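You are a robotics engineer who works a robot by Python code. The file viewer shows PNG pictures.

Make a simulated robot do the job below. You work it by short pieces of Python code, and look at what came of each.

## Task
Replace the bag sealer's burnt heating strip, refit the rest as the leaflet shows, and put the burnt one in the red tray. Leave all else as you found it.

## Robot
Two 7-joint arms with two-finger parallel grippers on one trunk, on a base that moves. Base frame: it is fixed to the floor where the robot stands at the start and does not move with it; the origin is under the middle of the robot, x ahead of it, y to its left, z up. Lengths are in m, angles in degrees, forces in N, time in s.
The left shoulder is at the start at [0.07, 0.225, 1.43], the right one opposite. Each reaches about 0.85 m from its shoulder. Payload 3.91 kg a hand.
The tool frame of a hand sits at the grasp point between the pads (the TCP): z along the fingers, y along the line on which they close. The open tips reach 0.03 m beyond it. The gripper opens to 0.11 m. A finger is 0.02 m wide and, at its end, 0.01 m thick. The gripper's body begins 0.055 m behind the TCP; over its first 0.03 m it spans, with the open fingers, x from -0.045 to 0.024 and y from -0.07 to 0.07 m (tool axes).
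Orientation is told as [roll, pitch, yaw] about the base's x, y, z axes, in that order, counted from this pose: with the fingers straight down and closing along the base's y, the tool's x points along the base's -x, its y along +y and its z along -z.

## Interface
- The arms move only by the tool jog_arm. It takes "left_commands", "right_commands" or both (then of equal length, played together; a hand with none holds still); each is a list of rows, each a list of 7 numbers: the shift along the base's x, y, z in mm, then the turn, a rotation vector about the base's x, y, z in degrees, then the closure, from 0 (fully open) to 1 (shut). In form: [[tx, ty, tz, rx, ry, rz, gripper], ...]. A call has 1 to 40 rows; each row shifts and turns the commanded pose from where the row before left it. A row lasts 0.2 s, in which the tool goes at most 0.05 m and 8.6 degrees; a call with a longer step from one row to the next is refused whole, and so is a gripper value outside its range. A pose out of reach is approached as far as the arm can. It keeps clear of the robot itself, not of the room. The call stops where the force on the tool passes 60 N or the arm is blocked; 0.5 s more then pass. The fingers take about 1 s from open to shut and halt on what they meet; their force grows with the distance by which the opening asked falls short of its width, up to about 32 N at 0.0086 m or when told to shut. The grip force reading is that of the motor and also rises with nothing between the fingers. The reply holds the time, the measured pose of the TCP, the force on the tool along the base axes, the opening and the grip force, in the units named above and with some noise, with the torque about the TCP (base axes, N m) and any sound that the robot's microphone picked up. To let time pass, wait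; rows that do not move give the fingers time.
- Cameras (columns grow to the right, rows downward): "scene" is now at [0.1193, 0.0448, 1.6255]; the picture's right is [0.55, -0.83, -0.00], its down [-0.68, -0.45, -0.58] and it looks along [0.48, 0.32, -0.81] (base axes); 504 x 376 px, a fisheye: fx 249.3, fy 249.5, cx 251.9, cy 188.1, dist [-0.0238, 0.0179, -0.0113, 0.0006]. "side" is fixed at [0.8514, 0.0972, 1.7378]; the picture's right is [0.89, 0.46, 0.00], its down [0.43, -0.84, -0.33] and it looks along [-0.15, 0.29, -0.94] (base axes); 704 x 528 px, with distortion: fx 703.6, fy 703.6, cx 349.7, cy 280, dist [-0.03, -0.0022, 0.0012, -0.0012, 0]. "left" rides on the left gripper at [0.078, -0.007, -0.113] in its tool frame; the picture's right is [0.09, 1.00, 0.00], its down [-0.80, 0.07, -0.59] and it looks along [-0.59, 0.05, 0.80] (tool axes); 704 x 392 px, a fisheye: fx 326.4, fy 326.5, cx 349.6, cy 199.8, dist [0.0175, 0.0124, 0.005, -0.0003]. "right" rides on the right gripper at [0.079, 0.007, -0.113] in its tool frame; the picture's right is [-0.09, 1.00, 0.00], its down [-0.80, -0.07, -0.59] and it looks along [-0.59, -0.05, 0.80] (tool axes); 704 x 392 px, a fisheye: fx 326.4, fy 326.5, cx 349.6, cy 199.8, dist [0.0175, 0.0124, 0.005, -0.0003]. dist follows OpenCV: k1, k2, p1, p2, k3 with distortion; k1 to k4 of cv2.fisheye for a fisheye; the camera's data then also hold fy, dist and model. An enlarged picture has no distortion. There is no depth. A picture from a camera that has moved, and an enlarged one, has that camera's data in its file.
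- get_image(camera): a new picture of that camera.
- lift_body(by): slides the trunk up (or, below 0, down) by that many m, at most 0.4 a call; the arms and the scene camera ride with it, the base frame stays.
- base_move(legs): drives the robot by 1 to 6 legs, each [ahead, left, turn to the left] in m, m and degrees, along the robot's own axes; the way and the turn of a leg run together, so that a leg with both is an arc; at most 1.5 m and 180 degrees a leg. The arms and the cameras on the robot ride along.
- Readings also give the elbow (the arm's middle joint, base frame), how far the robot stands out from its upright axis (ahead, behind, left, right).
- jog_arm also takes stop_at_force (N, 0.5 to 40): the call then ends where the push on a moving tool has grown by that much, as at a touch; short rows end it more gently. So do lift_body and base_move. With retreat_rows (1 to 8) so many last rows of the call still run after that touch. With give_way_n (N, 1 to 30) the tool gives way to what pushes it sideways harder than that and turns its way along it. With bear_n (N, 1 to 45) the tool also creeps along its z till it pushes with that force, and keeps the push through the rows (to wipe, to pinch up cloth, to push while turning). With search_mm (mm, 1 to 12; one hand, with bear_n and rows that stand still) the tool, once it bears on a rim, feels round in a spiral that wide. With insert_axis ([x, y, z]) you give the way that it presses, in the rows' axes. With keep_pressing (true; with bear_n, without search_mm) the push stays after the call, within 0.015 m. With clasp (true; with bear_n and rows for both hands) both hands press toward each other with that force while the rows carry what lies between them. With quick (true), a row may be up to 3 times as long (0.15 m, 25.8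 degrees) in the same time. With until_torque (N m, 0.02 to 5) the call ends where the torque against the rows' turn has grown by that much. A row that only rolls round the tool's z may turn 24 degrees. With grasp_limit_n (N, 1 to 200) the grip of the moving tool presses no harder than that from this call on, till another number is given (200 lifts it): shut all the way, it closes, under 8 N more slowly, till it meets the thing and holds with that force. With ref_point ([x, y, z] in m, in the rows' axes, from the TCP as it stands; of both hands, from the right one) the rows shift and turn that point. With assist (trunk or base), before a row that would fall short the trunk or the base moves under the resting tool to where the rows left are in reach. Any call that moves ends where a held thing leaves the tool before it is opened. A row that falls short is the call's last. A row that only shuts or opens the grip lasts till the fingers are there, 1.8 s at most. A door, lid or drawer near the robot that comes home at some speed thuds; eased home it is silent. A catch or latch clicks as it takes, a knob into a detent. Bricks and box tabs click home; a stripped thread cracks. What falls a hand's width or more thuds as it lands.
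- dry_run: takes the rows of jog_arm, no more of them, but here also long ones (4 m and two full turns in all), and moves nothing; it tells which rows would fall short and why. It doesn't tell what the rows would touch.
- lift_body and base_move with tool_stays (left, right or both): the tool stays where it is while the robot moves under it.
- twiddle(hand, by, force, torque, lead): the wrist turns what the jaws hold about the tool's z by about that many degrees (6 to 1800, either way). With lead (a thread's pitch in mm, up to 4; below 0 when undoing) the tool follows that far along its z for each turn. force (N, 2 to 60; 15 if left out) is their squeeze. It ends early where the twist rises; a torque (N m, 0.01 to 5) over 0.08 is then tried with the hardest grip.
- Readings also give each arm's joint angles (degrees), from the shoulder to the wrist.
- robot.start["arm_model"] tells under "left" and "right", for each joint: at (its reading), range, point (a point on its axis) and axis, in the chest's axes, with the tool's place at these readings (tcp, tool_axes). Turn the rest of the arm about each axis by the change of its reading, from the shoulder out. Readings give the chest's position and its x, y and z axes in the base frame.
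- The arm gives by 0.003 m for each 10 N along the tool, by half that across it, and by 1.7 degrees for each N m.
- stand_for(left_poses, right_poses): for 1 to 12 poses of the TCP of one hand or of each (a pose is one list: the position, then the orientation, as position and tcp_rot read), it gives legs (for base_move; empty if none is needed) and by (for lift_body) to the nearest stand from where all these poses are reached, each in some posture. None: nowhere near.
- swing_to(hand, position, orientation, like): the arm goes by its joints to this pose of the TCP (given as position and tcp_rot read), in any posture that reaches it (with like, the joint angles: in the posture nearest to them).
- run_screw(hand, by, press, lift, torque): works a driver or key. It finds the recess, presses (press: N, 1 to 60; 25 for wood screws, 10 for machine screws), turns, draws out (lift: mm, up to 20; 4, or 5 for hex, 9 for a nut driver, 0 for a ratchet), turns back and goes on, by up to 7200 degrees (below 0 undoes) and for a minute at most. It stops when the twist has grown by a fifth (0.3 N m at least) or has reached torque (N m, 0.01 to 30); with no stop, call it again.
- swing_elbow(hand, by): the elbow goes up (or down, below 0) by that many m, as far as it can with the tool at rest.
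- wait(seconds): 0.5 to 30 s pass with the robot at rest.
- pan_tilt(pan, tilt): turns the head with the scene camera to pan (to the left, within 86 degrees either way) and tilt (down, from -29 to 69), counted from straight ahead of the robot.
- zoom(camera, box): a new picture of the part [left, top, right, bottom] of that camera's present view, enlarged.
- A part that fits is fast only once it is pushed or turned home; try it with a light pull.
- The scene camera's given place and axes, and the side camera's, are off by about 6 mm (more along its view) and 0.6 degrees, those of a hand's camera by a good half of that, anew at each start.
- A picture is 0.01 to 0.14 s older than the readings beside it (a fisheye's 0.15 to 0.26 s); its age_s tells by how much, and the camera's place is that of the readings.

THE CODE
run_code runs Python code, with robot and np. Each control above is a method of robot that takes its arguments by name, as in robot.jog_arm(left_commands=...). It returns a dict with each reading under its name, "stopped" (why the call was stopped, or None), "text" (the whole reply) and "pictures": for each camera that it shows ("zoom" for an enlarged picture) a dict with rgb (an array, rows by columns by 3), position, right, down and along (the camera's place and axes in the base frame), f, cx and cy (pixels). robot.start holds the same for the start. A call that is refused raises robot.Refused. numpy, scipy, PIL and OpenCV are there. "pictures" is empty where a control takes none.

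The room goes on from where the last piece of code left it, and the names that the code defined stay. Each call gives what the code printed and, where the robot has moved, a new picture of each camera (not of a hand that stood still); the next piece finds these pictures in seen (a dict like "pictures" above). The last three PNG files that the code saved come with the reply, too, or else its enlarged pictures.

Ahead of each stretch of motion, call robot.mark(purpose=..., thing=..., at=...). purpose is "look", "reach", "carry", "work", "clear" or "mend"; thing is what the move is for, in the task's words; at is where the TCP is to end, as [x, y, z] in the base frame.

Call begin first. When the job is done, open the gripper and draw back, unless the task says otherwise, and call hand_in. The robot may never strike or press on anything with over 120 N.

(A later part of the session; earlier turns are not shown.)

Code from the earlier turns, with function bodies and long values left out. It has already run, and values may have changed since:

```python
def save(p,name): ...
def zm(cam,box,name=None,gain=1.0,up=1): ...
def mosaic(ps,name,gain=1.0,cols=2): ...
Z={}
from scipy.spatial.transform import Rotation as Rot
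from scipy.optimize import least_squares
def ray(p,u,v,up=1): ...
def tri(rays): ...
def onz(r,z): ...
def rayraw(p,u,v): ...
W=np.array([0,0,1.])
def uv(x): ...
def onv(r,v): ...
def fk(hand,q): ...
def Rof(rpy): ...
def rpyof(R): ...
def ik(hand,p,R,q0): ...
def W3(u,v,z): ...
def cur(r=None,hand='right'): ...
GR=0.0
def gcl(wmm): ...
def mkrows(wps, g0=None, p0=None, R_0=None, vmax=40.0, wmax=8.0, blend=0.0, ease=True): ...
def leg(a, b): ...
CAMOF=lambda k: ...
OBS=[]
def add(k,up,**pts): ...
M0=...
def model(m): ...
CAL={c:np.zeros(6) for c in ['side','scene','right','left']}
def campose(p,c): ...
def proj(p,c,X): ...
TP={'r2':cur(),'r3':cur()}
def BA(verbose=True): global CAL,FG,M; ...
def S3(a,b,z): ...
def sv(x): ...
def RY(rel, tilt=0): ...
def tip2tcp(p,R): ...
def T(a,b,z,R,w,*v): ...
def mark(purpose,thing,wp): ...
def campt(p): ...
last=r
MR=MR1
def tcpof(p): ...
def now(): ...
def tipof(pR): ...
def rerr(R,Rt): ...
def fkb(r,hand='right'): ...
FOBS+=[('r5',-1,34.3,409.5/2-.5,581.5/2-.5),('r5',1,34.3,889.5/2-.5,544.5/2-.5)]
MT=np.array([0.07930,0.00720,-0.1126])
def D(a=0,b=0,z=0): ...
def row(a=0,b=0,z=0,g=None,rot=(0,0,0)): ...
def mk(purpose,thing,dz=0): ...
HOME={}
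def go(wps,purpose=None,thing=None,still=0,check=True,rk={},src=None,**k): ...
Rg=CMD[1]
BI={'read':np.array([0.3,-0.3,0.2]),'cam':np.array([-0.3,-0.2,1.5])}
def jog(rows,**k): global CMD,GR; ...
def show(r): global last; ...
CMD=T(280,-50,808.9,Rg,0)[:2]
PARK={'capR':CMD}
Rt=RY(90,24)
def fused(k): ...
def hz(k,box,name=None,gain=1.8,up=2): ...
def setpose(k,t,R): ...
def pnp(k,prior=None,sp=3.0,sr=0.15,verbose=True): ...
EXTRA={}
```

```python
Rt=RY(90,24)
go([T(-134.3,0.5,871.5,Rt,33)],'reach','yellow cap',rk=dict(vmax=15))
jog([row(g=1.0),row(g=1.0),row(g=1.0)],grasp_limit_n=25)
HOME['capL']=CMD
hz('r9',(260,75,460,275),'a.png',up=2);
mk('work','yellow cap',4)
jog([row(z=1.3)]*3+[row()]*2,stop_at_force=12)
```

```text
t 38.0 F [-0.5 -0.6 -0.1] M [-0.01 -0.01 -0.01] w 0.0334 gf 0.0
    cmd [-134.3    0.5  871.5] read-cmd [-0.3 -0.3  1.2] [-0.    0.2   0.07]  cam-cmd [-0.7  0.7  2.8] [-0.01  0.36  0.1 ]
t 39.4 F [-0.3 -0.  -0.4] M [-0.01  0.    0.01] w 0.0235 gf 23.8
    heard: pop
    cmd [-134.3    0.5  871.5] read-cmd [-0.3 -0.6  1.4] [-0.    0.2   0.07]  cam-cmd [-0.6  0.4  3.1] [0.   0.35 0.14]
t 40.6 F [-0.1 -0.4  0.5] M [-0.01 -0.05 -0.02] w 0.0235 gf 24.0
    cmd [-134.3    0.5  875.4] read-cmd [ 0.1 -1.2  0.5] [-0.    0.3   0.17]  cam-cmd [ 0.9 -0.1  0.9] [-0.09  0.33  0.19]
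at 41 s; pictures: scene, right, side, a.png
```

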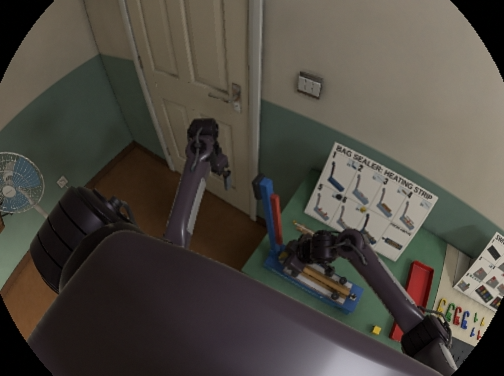

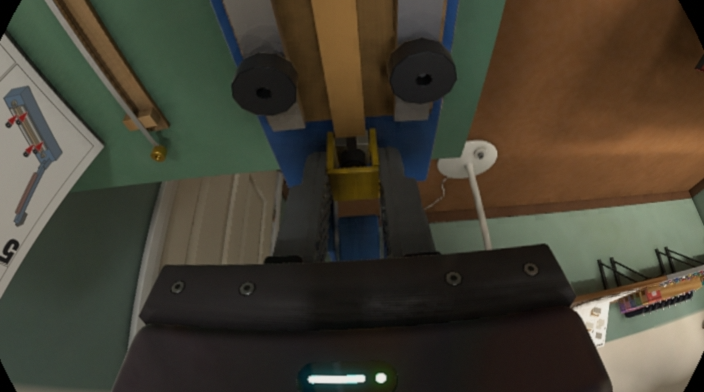

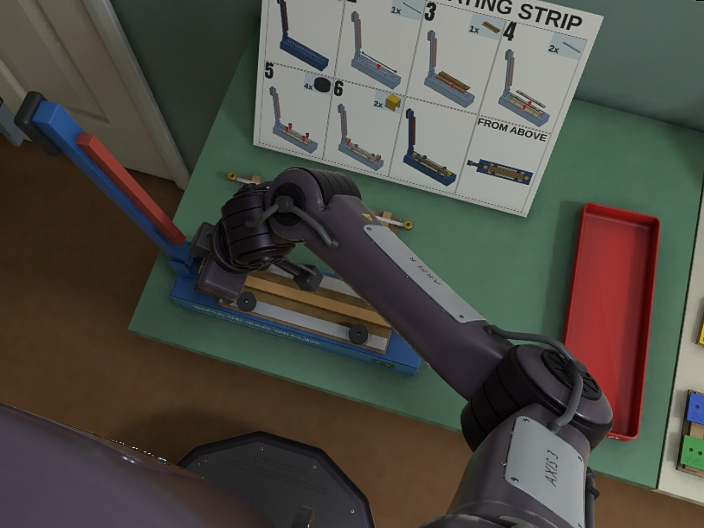

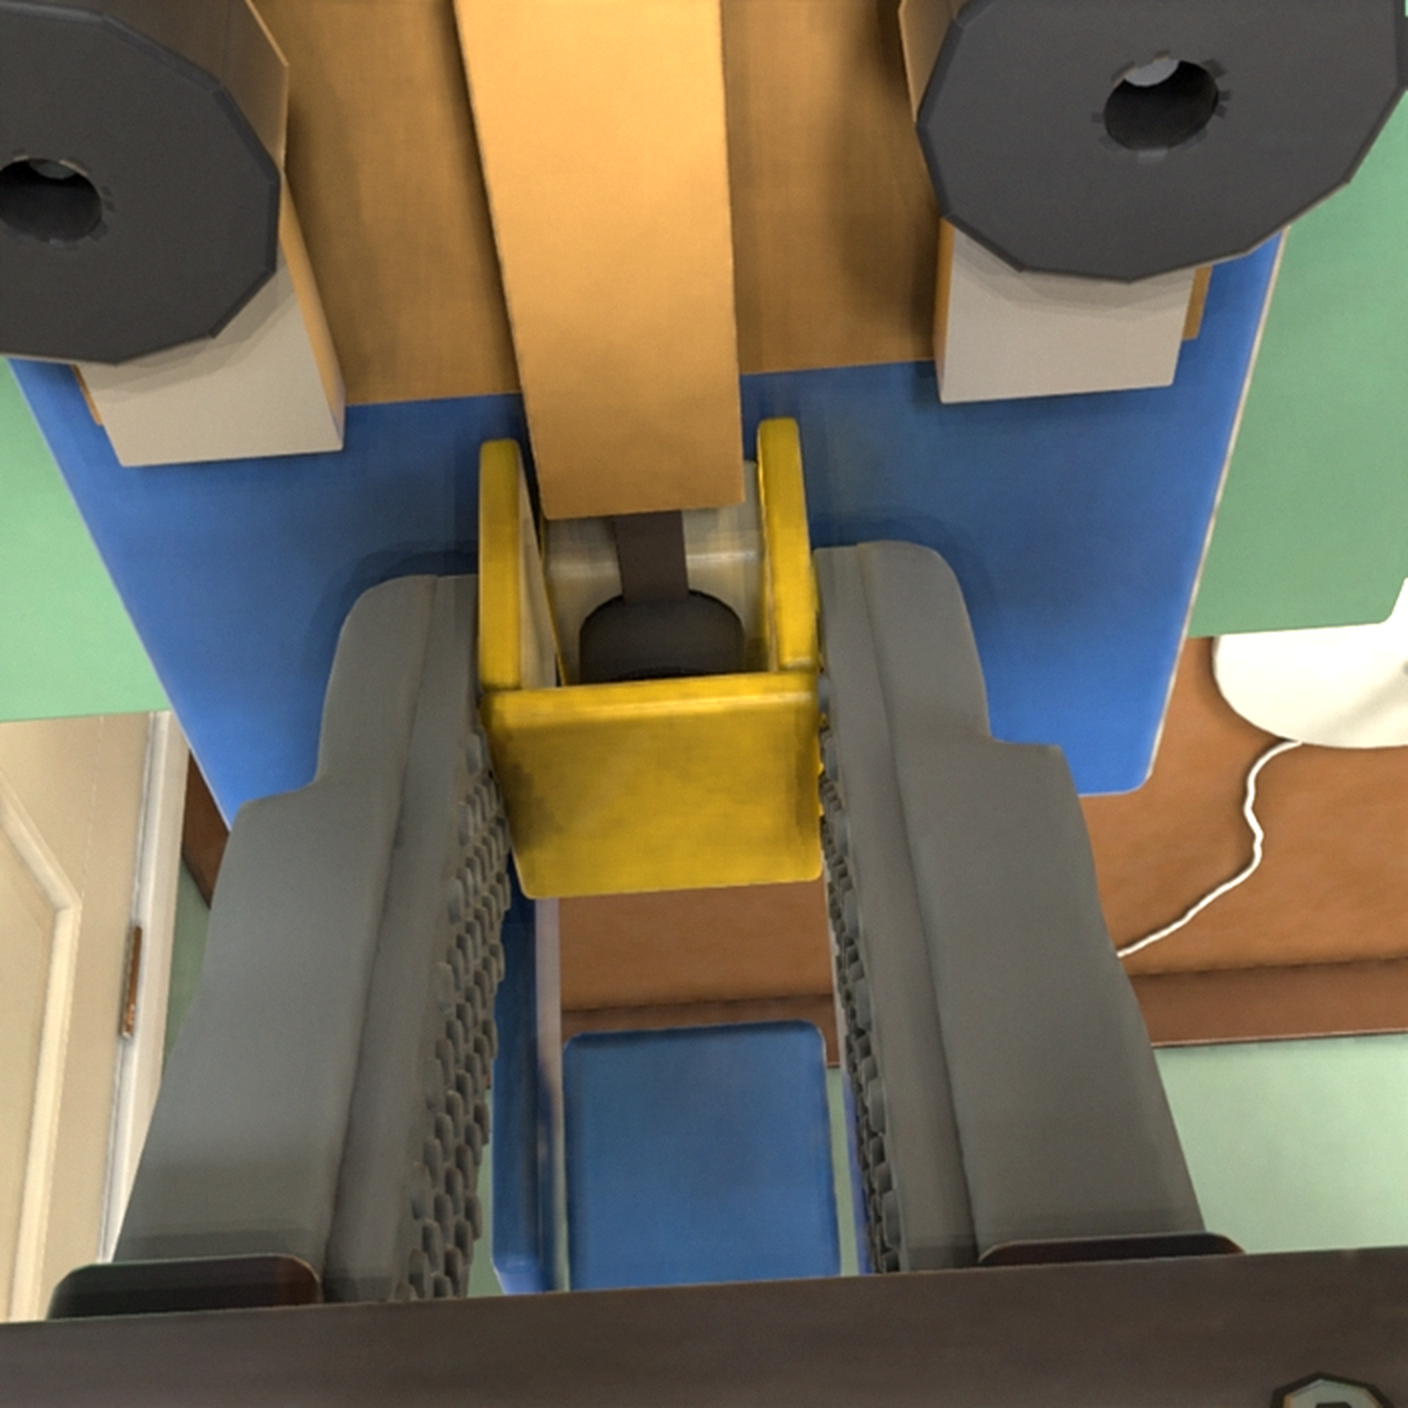

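```python
add('r9',2,barFL_F=(123,467),barFL_N=(342,450),barNL_F=(943,403),barNL_N=(1172,384),covNL=(1197,338),ridL_F=(549,520),ridL_N=(744,502),nutFL=(50,200),nutNL=(1161,104))
pnp('r9')
go([T(-134.3,0.5,897,Rt,0,15),T(-105,1,918,Rt,0,30),T(170,10,918,Rt,0,48),T(245,15,885,Rt,0),T(277,15,835,Rt,0),T(278,15,814,Rt,0,15)],'carry','yellow cap')
jog([row(z=-1)]*7+[row()]*1,stop_at_force=2.0)
```

```text
r9 pnp tip [-133.86    0.63  873.12] vs prior [ 0.88  0.2  -0.24] [-0.02 -0.03 -0.02] rms 0.07
t 44.7 F [-0.3 -0.8 -0.1] M [-0.01  0.01 -0.02] w 0.0235 gf 24.2
    cmd [278.  15. 814.] read-cmd [-0.3 -2.6  1.2] [-0.    0.4   0.17]  cam-cmd [ 0.6 -1.8  2. ] [-0.06  0.4   0.03]
t 46.1 F [-0.2 -0.9  0.3] M [0.01 0.01 0.01] w 0.0235 gf 24.4
    stopped in row 4 (right hand): the force on the tool changed by as much as was asked; the commanded pose now lies on the row's line, as far along as the tool got
    on path [278.    15.   812.85]
    cmd [278.    15.   812.85] read-cmd [ 1.  -0.5 -0.4] [-0.    0.4   0.17]  cam-cmd [-0.4 -1.3  2.2] [-0.06  0.38  0.18]
at 46 s; pictures: scene, right, side
```

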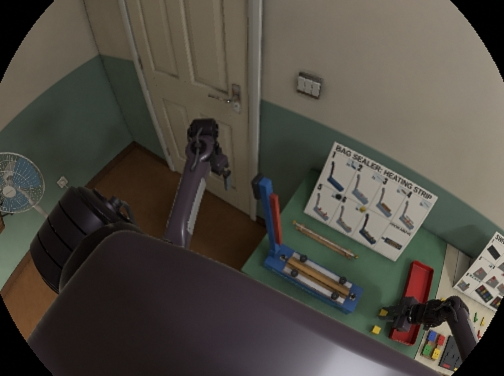

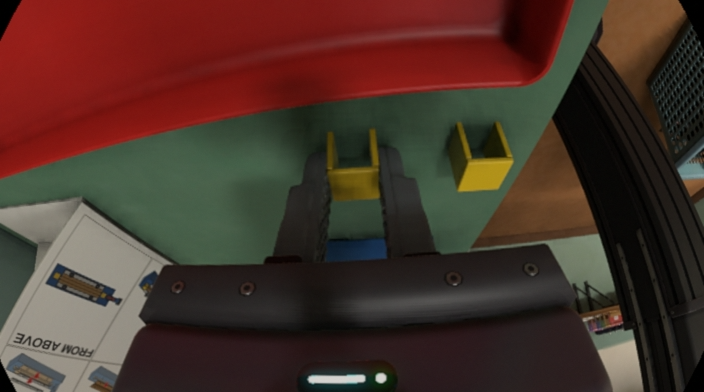

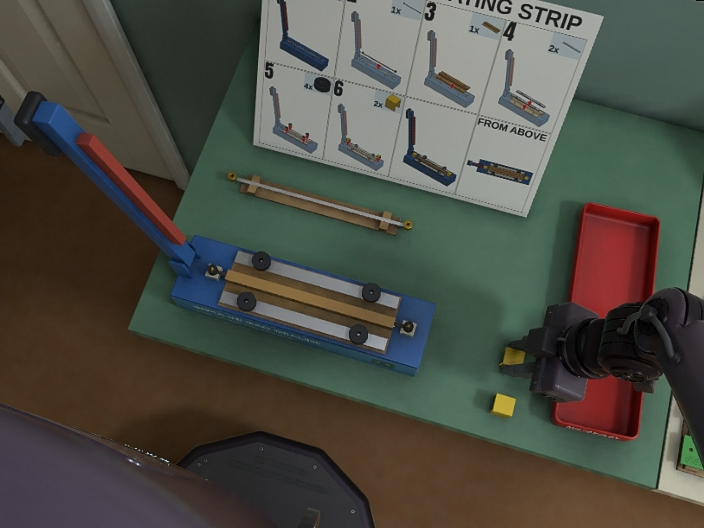

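```python
PARK['capL']=CMD
hz('p_capL',(260,75,460,275));
mk('clear','yellow cap',40)
jog([row(g=gcl(35))])
Rn=RY(75)
go([T(286,15,845,Rt,35,25),T(250,5,895,RY(87,17),35),T(170,-15,912,RY(80,6),35),T(90,-28,905,Rn,35),T(75,-28.5,892,Rn,35,20)],'reach','thumb nut')
hz('r10',(260,75,460,275),'a.png');
Z['s8']=zm('side',(470,325,587,425),'b.png',1.7,1)
```

```text
t 46.8 F [ 0.3 -1.1 -0.4] M [-0.   -0.01 -0.01] w 0.0353 gf 0.1
    cmd [278.    15.   812.85] read-cmd [ 0.6 -0.2 -0.2] [-0.09  0.3   0.21]  cam-cmd [-0.7 -0.9  2.4] [-0.12  0.41  0.18]
t 49.3 F [-0.   0.3 -0.5] M [ 0.    0.   -0.01] w 0.0353 gf 0.0
    cmd [ 75.  -28.5 892. ] read-cmd [ 0.5 -1.1 -0.7] [0.15 0.17 0.07]  cam-cmd [-0.9  0.5  1.5] [0.18 0.22 0.1 ]
at 49 s; pictures: scene, right, side, a.png, b.png
```

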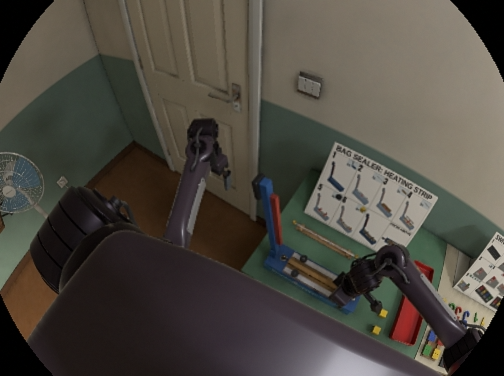

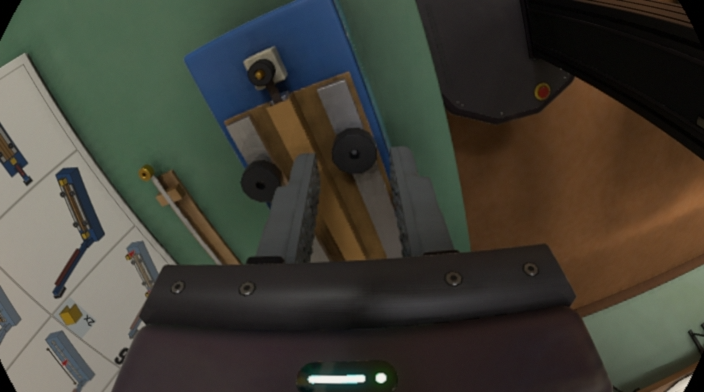

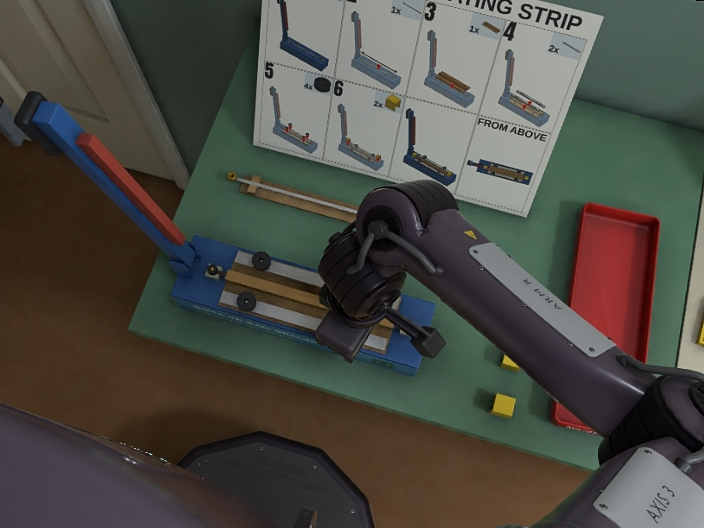

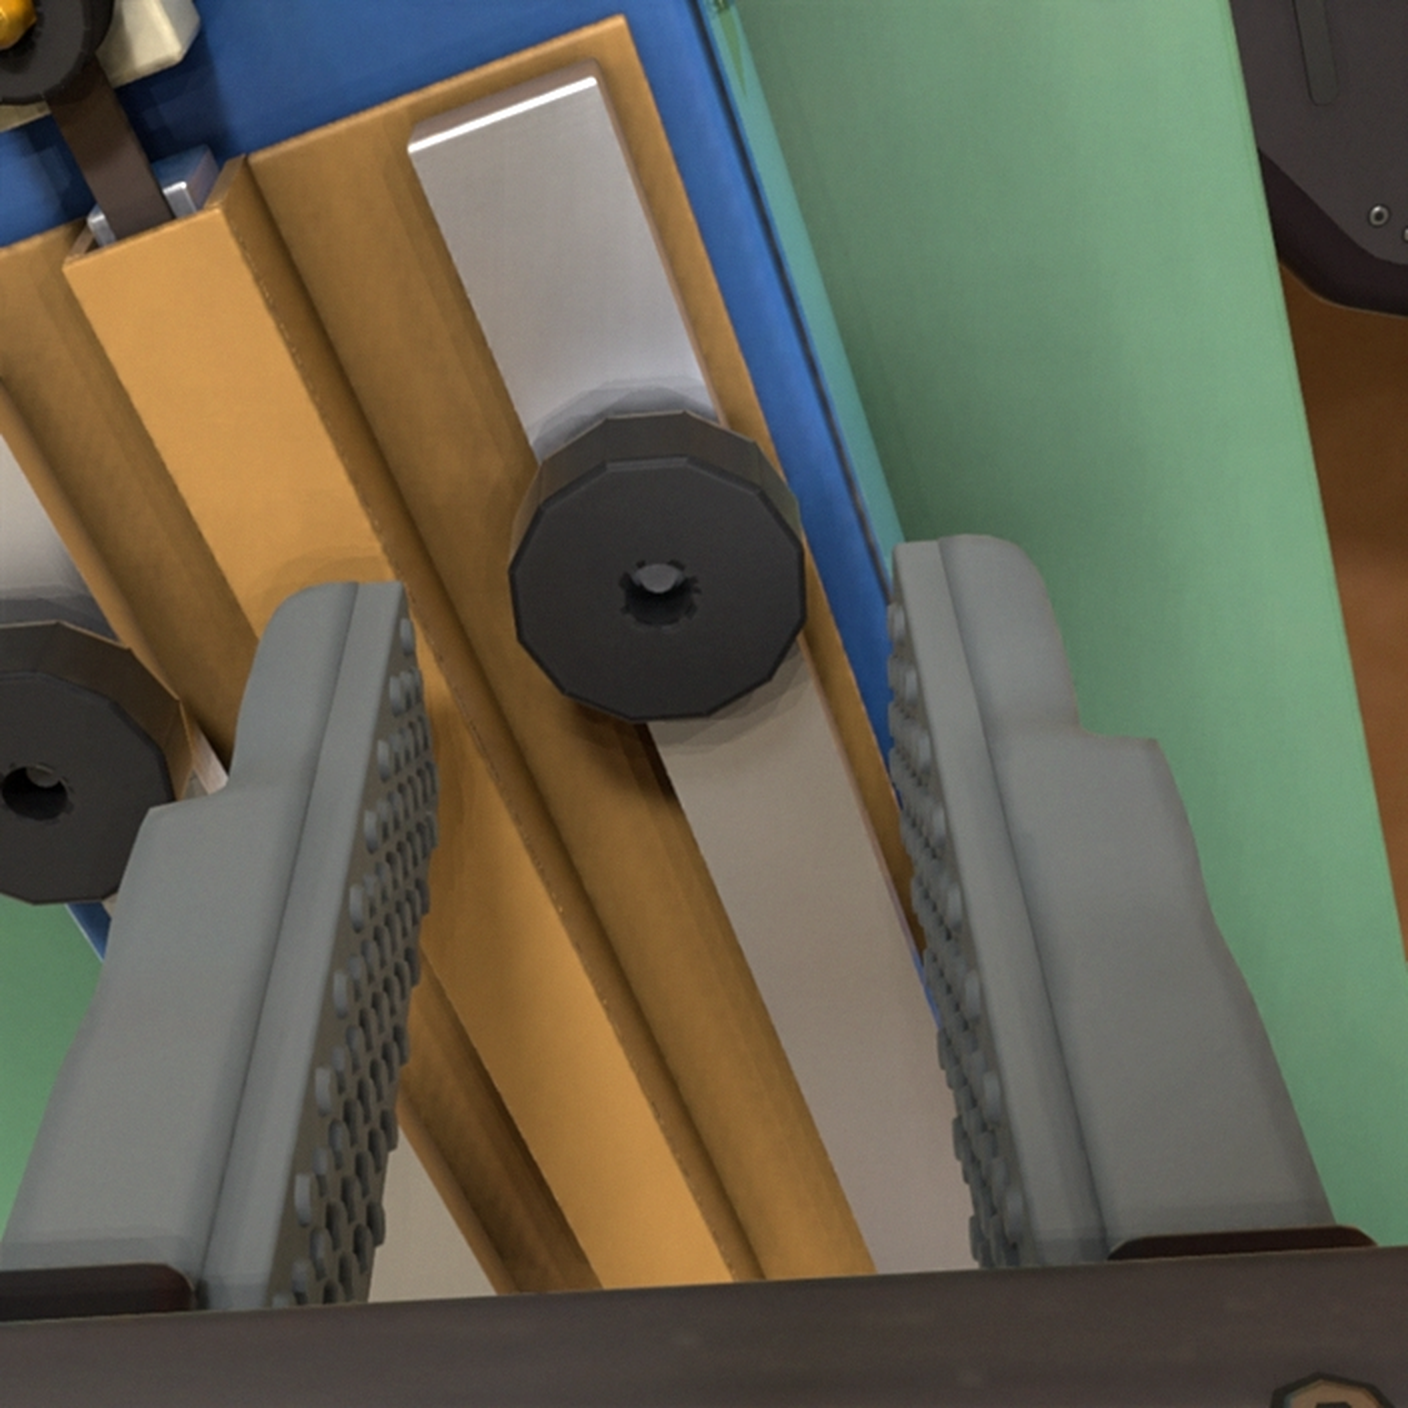

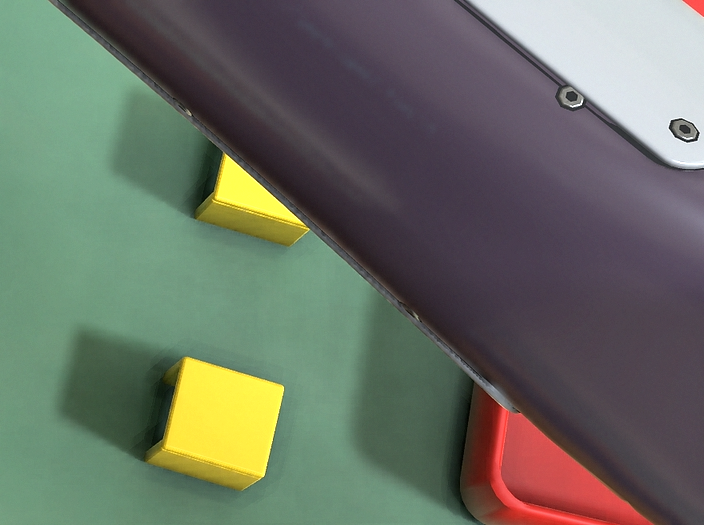

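```python
add('r10',2,nutNR=(659,591),nutFR=(35,793),barNR_F=(409,151),barNR_N=(597,79),covNR=(624,17),ridR_F=(65,266),ridR_N=(220,208))
FOBS+=[('r10',-1,35.3,403.5/2-.5,583.5/2-.5),('r10',1,35.3,895.5/2-.5,545.5/2-.5)]
BA()
def delta_to(k,target,R=None):
    # shift the commanded pose by (target - seen pose)
    t,Rs=pnp(k); d=S3(*target)-(t+Rs[:,2]*.03); return d
t,Rs=pnp('r10'); print(tipof(CMD))
```

```text
c1 capR_NR [0.52 1.22]
r1 capL_NR [-1.19 -0.01]
c3 capR_FL [-1.48 -0.62]
cost 69.39568644268593 405
u0=10.32±0.36 v0=-2.39±0.17 psi=-0.63±0.05 zt=807.68±1.50 zb=862.45±1.29 zcov=864.58±1.20 zbar=870.70±1.19 znut=884.69±1.17 zrid=876.53±1.19 zcap=889.01±1.18 du=74.95±0.16 dv=29.03±0.07 Lc=113.74±0.22 Wc=39.83±0.11 Lb=111.60±0.22 wb=7.93±0.06 wr=6.83±0.08 uc=132.89±0.25 lc=12.89±0.10 wc=11.83±0.08 ub0=-178.44±0.46 ub1=158.74±0.36 Wb=45.06±0.20 eLu=-161.02±0.44 eLv=159.49±0.53 eRu=104.84±0.60 eRv=156.26±0.43 ze=825.59±1.30
{'side': array([ 2.6707, -1.746 , -7.5018, -0.4982, -0.0183,  0.2181]), 'scene': array([ -2.3553,   1.0805, -16.7377,  -0.5195,   0.2219,   0.2033]), 'right': array([-1.6521, -1.2043, -5.4796,  0.1182, -0.2501, -0.2942]), 'left': array([ 0.1508,  0.8595,  0.4965, -0.0626,  0.0093,  0.0068])} [ 7.5091  1.3447 29.5045]
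r10 pnp tip [ 75.06 -28.7  893.04] vs prior [0.25 0.04 1.05] [-0.02 -0.02  0.  ] rms 0.11
[ 74.9818 -28.4098 892.    ]
at 49 s; pictures: none, as the robot has not moved
```

```python
Rn=RY(75)
mk('reach','thumb nut',-15)
jog([row(0,-0.2,-5),row(z=-4)]+[row(z=-0.8)]*13,stop_at_force=2.0)
hz('r11',(260,75,460,275),'a.png');
```

```text
t 53.8 F [0.6 0.4 1.8] M [ 0.02 -0.04  0.  ] w 0.0352 gf 0.1
    stopped in row 15 (right hand): the force on the tool changed by as much as was asked; the commanded pose now lies on the row's line, as far along as the tool got
    on path [ 74.98 -28.61 872.8 ]
    cmd [ 74.98 -28.61 872.8 ] read-cmd [-0.4 -0.1  0.1] [-0.05  0.22  0.17]  cam-cmd [-1.  -0.7  1.6] [0.15 0.1  0.13]
at 54 s; pictures: scene, right, side, a.png
```

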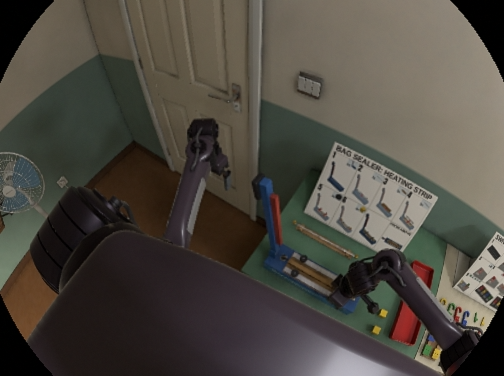

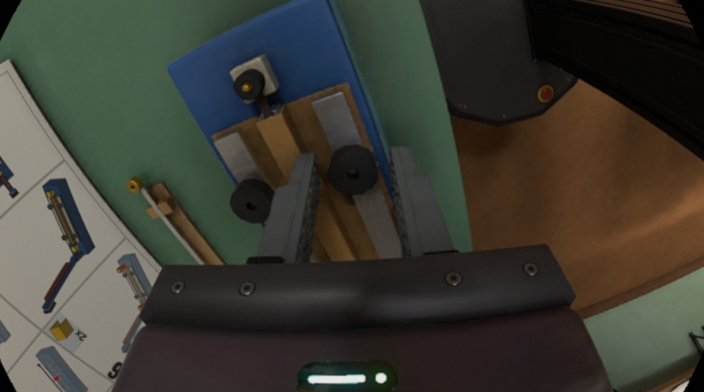

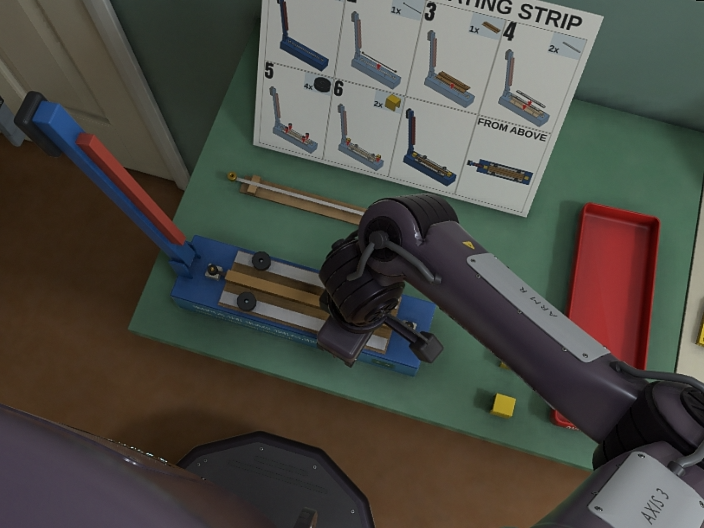

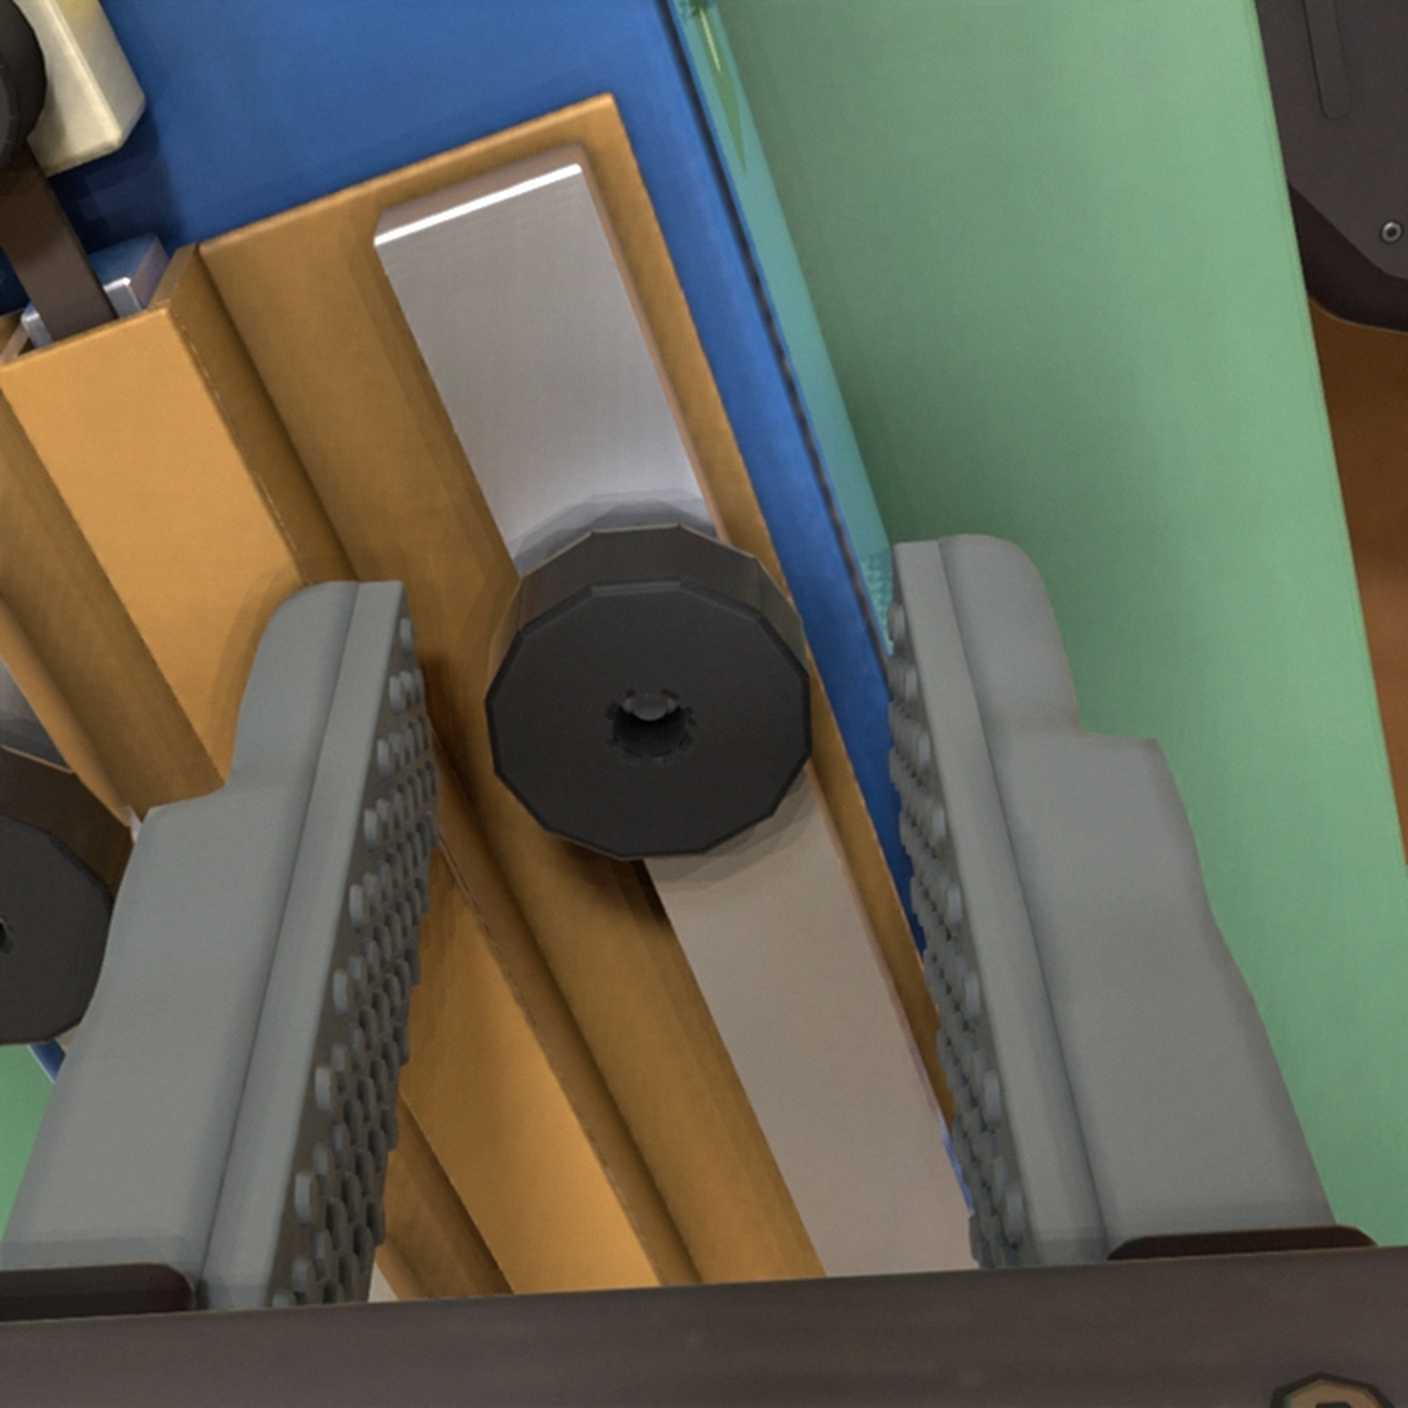

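```python
add('r11',2,nutNR=(650,725),barNR_F=(376,243),barNR_N=(581,167),covNR=(612,96),ridR_N=(168,307))
TOUCH=[('r11','zrid')]
def BA(verbose=True):
    global M,CAL,FG
    ks=list(M0); cams=list(CAL); key=lambda k:np.array(Z[k]['position']).tobytes(); pk=sorted({key(o[0]) for o in OBS if o[0][0]!='s'})
    def un(x):
        m=dict(zip(ks,x)); i=len(ks); cal={c:x[i+6*j:i+6*j+6] for j,c in enumerate(cams)}; i+=24
        return m,cal,x[i:i+3],{k:x[i+3+6*j:i+9+6*j] for j,k in enumerate(pk)}
    def f(x,det=False):
        m,cal,fg,pp=un(x); P=model(m); res=[]; cp={}
        for k,n,a,b in OBS:
            if n not in P: continue
            p=Z[k]
            if k not in cp: cp[k]=campose(p,cal[CAMOF(k)]+pp.get(key(k),0))
            o,R=cp[k]; y=(P[n]-o)@R
            e=(np.array([p['cx'],p['cy']])+p['f']*y[:2]/y[2]-[a,b])*y[2]/p['f']*1000
            sg=0.8 if n[:2] in('bt','bb') else 0.4 if n[:3]=='cap' else 0.2
            if k[0]=='c': sg*=2
            res+=list(e/sg)
            if det and np.linalg.norm(e)>2*sg: print(k,n,e.round(2))
        for k,s,w,a,b in FOBS:
            t,R=TP[k]; q,d=proj(Z[k],cal['right'],t+R@np.array([fg[0],s*(w/2+fg[1]),fg[2]])/1000)
            res+=list((q-[a,b])*d/Z[k]['f']*1000/0.15)
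        for k,n in TOUCH:
            t,R=TP[k]; dz=(campt(Z[k])[1]@pp[key(k)][:3])[2]; res.append((tipof((t,R))[2]+dz-m[n])/0.2)
        res+=list((fg-[8,0.5,30])/[2,0.7,0.6])
        for c in cams: res+=list(cal[c]/(np.array([4,4,8,.4,.4,.4]) if c in('side','scene') else np.array([2.2,2.2,3.3,.25,.25,.25])))
        for k in pk: res+=list(pp[k]/[.6,.6,.6,.07,.07,.07])
        res+=[(m[k]-M0[k])/20 for k in ks]
        return np.array(res)
    x0=np.r_[[M[k] for k in ks],np.concatenate([CAL[c] for c in cams]),FG,np.zeros(6*len(pk))]
    s=least_squares(f,x0,loss='soft_l1',f_scale=2.5)
    M,CAL,FG,_=un(s.x); sd=np.sqrt(np.diag(np.linalg.inv(s.jac.T@s.jac)))
    if verbose:
        f(s.x,True); print('cost',s.cost,len(s.fun))
        print(' '.join(f'{k}={M[k]:.2f}±{sd[i]:.2f}' for i,k in enumerate(ks))); print(CAL,FG)
BA()
for k in ['r2','r4','r5','r8','r9','r10','r11']: pnp(k)
print(tipof(CMD))
```

```text
r1 capL_NR [-1.15 -0.01]
c3 capR_FL [-1.56 -0.69]
cost 65.22447980723052 422
u0=10.13±0.47 v0=-2.19±0.24 psi=-0.67±0.08 zt=804.78±1.02 zb=859.62±0.73 zcov=861.68±0.53 zbar=867.80±0.52 znut=881.87±0.52 zrid=873.60±0.51 zcap=886.16±0.54 du=75.08±0.15 dv=29.08±0.07 Lc=113.94±0.21 Wc=39.90±0.10 Lb=111.78±0.21 wb=7.93±0.04 wr=6.85±0.07 uc=133.08±0.26 lc=12.93±0.09 wc=11.87±0.08 ub0=-178.72±0.47 ub1=159.09±0.37 Wb=45.16±0.20 eLu=-161.31±0.53 eLv=160.08±0.59 eRu=104.89±0.72 eRv=156.80±0.46 ze=822.56±0.66
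{'side': array([ 2.2183, -1.4164, -6.2891, -0.5209,  0.0089,  0.2527]), 'scene': array([ -2.5211,   2.5302, -15.8068,  -0.5002,   0.2127,   0.2378]), 'right': array([-1.8269, -2.9466, -3.8425,  0.1635, -0.2352, -0.2578]), 'left': array([ 0.3816, -0.0265, -0.0746,  0.0025,  0.0266,  0.0071])} [ 9.07    1.0656 29.9717]
r2 pnp tip [175.34  17.29 958.87] vs prior [-1.52 -0.2   0.37] [ 0.02  0.06 -0.02] rms 0.22
r4 pnp tip [131.44   0.36 904.4 ] vs prior [ 0.59 -0.07 -0.8 ] [-0.    0.03 -0.06] rms 0.12
r5 pnp tip [131.42   1.38 870.99] vs prior [-0.18 -0.07  1.09] [-0.06  0.06 -0.  ] rms 0.29
r8 pnp tip [-119.61   -0.73  905.78] vs prior [-0.12  0.29 -0.5 ] [-0.04  0.01  0.  ] rms 0.11
r9 pnp tip [-133.91    0.55  872.72] vs prior [ 0.66  0.35 -0.64] [-0.02 -0.03 -0.03] rms 0.06
r10 pnp tip [ 74.8  -28.73 892.93] vs prior [-0.22  0.16  0.94] [-0.02 -0.02 -0.01] rms 0.1
r11 pnp tip [ 75.12 -29.66 873.74] vs prior [ 0.61 -0.53  0.49] [ 0.01 -0.01  0.02] rms 0.07
[ 75.1917 -28.7621 872.8   ]
at 54 s; pictures: none, as the robot has not moved
```

```python
mk('reach','thumb nut',1)
jog([row(0,0.5,1.0),row(g=1.0),row(g=1.0),row(g=1.0)],grasp_limit_n=25)
HOME['nutNR']=CMD
hz('r12',(260,75,460,275),'a.png',up=1);
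mk('work','thumb nut',4)
jog([row(z=1)]*4+[row()]*2,stop_at_force=8)
```

```text
t 55.6 F [-0.3  0.1  2.3] M [0.03 0.02 0.  ] w 0.0232 gf 24.6
    cmd [ 75.19 -28.26 873.8 ] read-cmd [-0.5 -1.   0.6] [-0.05  0.22  0.17]  cam-cmd [-1.1 -0.4  1.2] [-0.03  0.09  0.09]
t 56.9 F [-0.2 -1.6  1. ] M [ 0.01  0.01 -0.02] w 0.0232 gf 24.4
    stopped in row 4 (right hand): the force on the tool changed by as much as was asked; the commanded pose now lies on the row's line, as far along as the tool got
    on path [ 75.19 -28.26 873.85]
    cmd [ 75.19 -28.26 873.85] read-cmd [-0.5 -1.   0.6] [-0.05  0.22  0.17]  cam-cmd [-1.  -0.4  1.2] [-0.02  0.08  0.08]
at 57 s; pictures: scene, right, side, a.png
```

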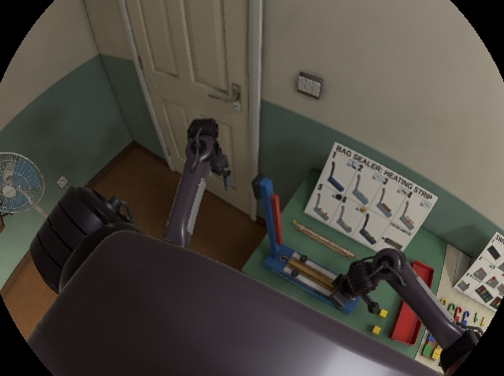

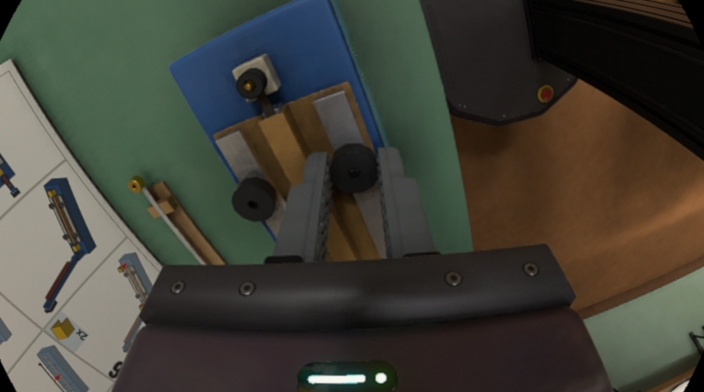

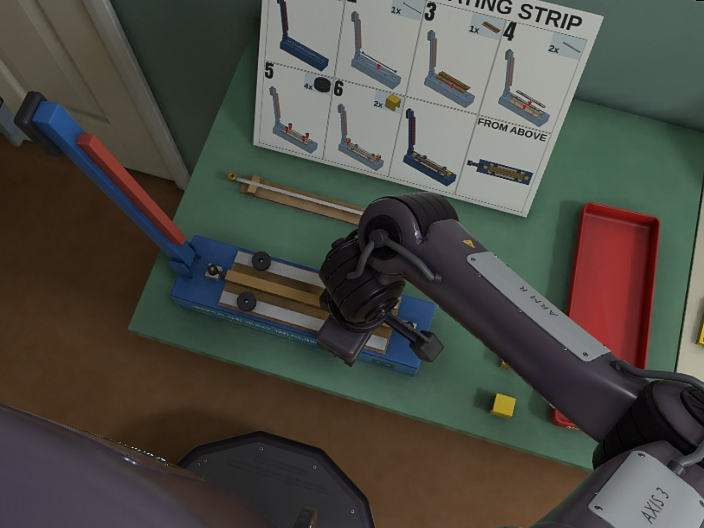

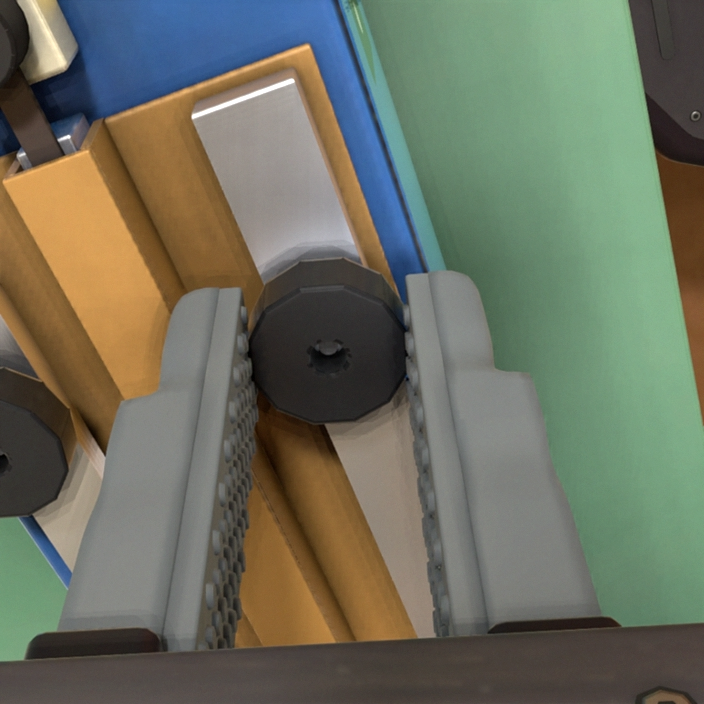

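```python
mk('work','thumb nut')
r=jog([row(rot=(0,0,3)),row(rot=(0,0,4))]+[row(rot=(0,0,7.6))]*5+[row(),row()],until_torque=0.35)
print(r['text'])
hz('r13',(260,75,460,275),'a.png',up=1);
```

```text
t 59.2 F [-0.4 -0.3  0.3] M [-0.    0.03  0.01] w 0.0232 gf 23.8
    cmd [ 75.19 -28.26 873.85] read-cmd [-0.6 -1.1  0.7] [-0.15  0.26  0.17]  cam-cmd [-0.7 -1.   2.4] [-0.13  0.2   0.12]
time: 59.2
left_position: [0.2274, 0.2956, 1.0082]
left_tcp_rot: [0.0, 0.1, 100.8]
left_force: [0.8, 0.2, 0.0]
left_mean force: [-0.14, -0.32, 0.25]
left_moment: [0.02, -0.01, 0.02]
left_grip_width: 0.1102
left_gripper_force: 0.0
left_joint angles: [7.8, 5.8, 23.3, 93.6, 10.0, -103.2, -33.6]
left_elbow: [0.44, 0.0067, 1.1375]
right_position: [0.7626, 0.298, 0.9045]
right_tcp_rot: [0.0, -0.3, -139.7]
right_force: [-0.3, -0.4, 0.3]
right_mean force: [-0.41, -0.16, -0.01]
right_moment: [-0.01, 0.03, 0.01]
right_grip_width: 0.0232
right_gripper_force: 23.8
right_joint angles: [45.1, 34.0, -84.4, 94.2, -69.1, -37.4, 21.7]
right_elbow: [1.0455, 0.2537, 1.2468]
right joints allow a turn about the tool's z of: [170.0, -220.0]
trunk travel left (down, up): [-0.925, 0.015]
robot x, y, heading: [0.7199, -0.0744, 100.8]
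stands out: [0.503, 0.265, 0.487, 0.444]
chest position: [0.7194, -0.0663, 1.4293]
chest axes: [[-0.1871, 0.9823, -0.0034], [-0.9823, -0.1871, -0.0006], [-0.0012, 0.0033, 1.0]]
head pan, tilt: [33.6, 54.2]
at 59 s; pictures: scene, right, side, a.png
```

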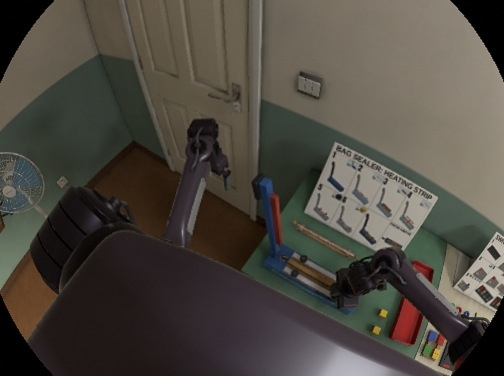

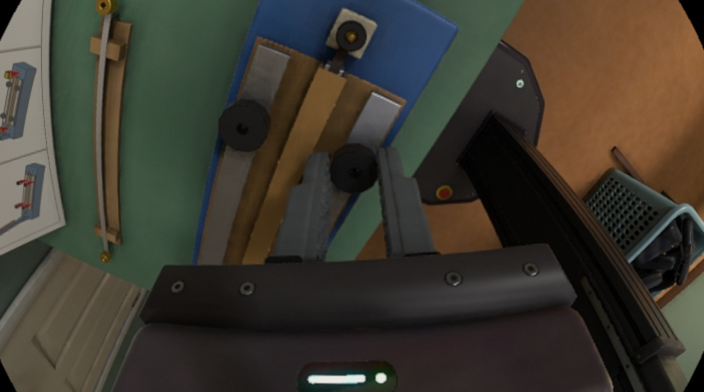

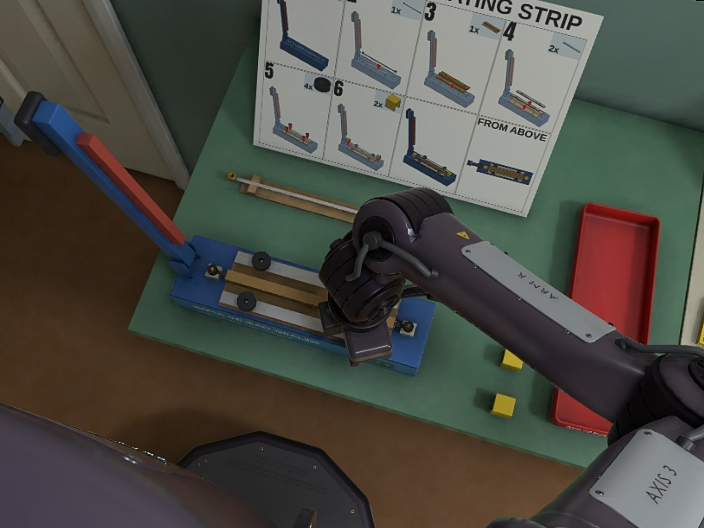

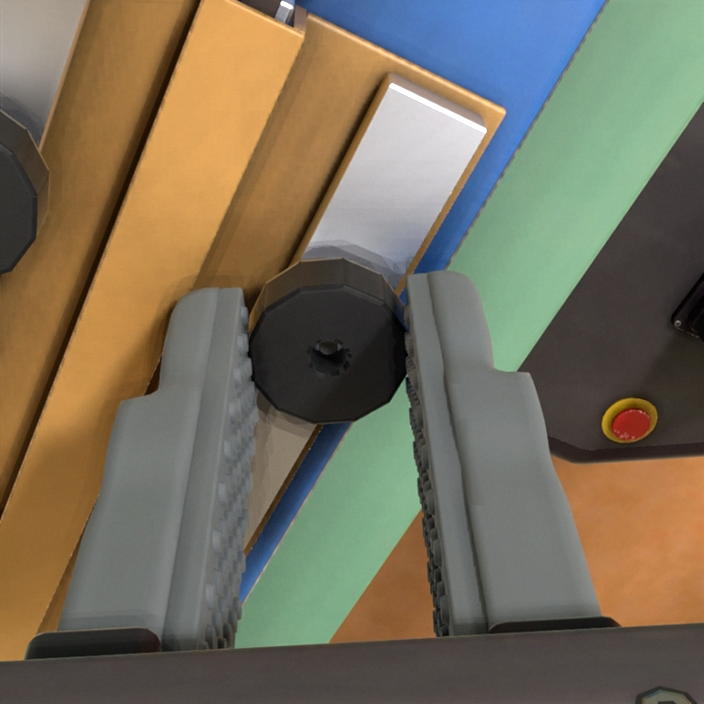

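```python
mk('work','thumb nut',4)
jog([row(z=1)]*4+[row()]*2,stop_at_force=6)
hz('r14',(300,120,410,230),'a.png',up=1,gain=2.5);
```

```text
t 60.4 F [ 2.5 -0.2  0.3] M [ 0.02 -0.05  0.  ] w 0.0232 gf 23.7
    stopped in row 3 (right hand): the force on the tool changed by as much as was asked; the commanded pose now lies on the row's line, as far along as the tool got
    on path [ 75.19 -28.26 874.45]
    cmd [ 75.19 -28.26 874.45] read-cmd [-0.5 -1.   0.1] [-0.05  0.09  0.07]  cam-cmd [-1.2 -0.6  1.6] [-0.    0.12  0.08]
at 60 s; pictures: scene, side, a.png
```

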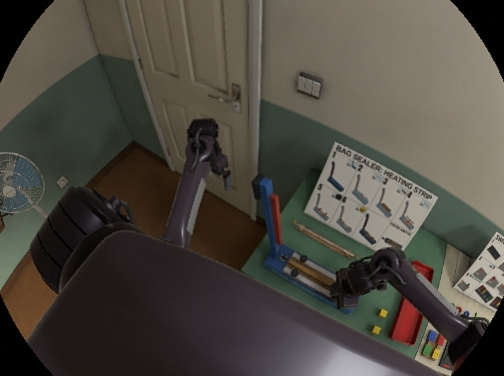

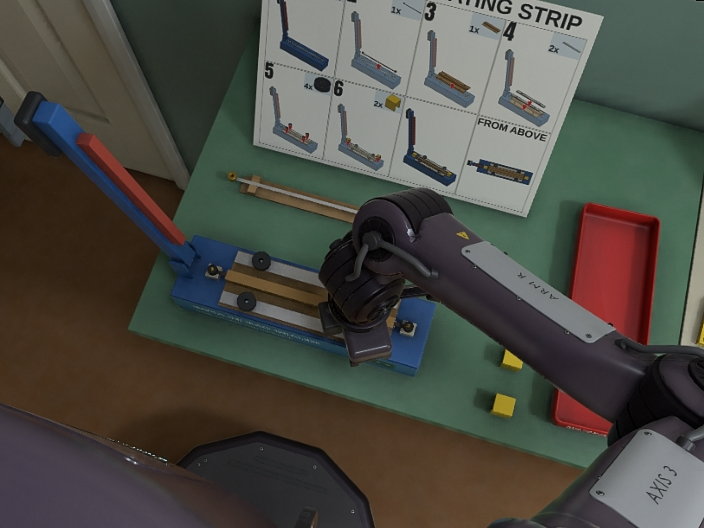

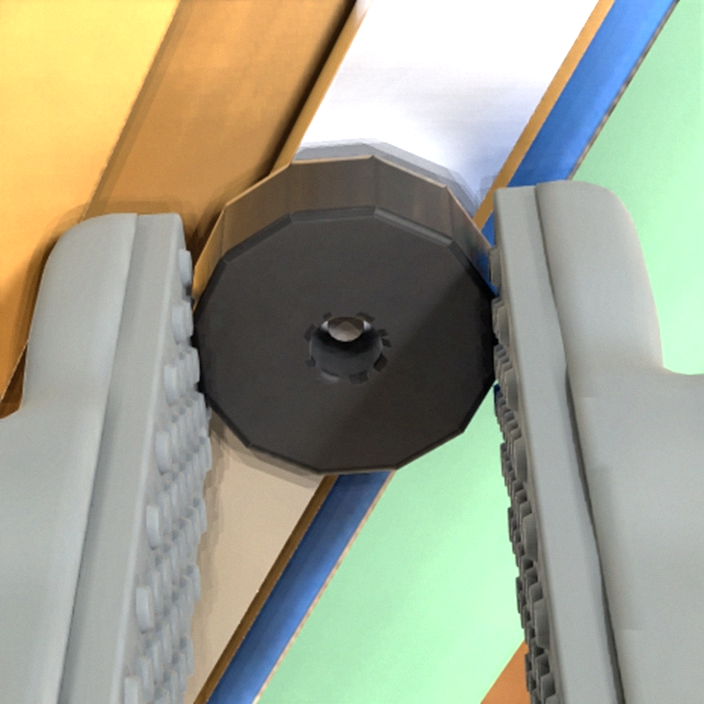

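```python
def roll(deg,dz=0,step=20):
    n=int(np.ceil(abs(deg)/step))+1; w=np.ones(n); w[0]=w[-1]=.5; w/=w.sum()
    ax=-CMD[1][:,2]
    return [[0,0,float(dz*x),*map(float,ax*deg*x),GR] for x in w]
rows=roll(180,0.3)+[row()]*3
print(robot.dry_run(right_commands=rows)['text'])
mk('work','thumb nut')
r=jog(rows,until_torque=0.35); print(r['right_mean force'],r['right_joint angles'])
hz('r15',(300,120,410,230),'a.png',up=1,gain=2.5);
```

```text
every row is in reach
t 63.1 F [-2.  -0.9  2.1] M [-0.01  0.04  0.05] w 0.023 gf 23.6
    cmd [ 75.19 -28.26 874.75] read-cmd [-0.3 -1.   0.2] [ 0.   -0.    0.27]  cam-cmd [0.9 1.2 0.9] [-0.05  0.01  0.33]
[-1.5, -1.58, 1.96] [71.7, 27.5, -120.2, 97.4, -52.9, -20.8, -142.3]
at 63 s; pictures: scene, right, side, a.png
```

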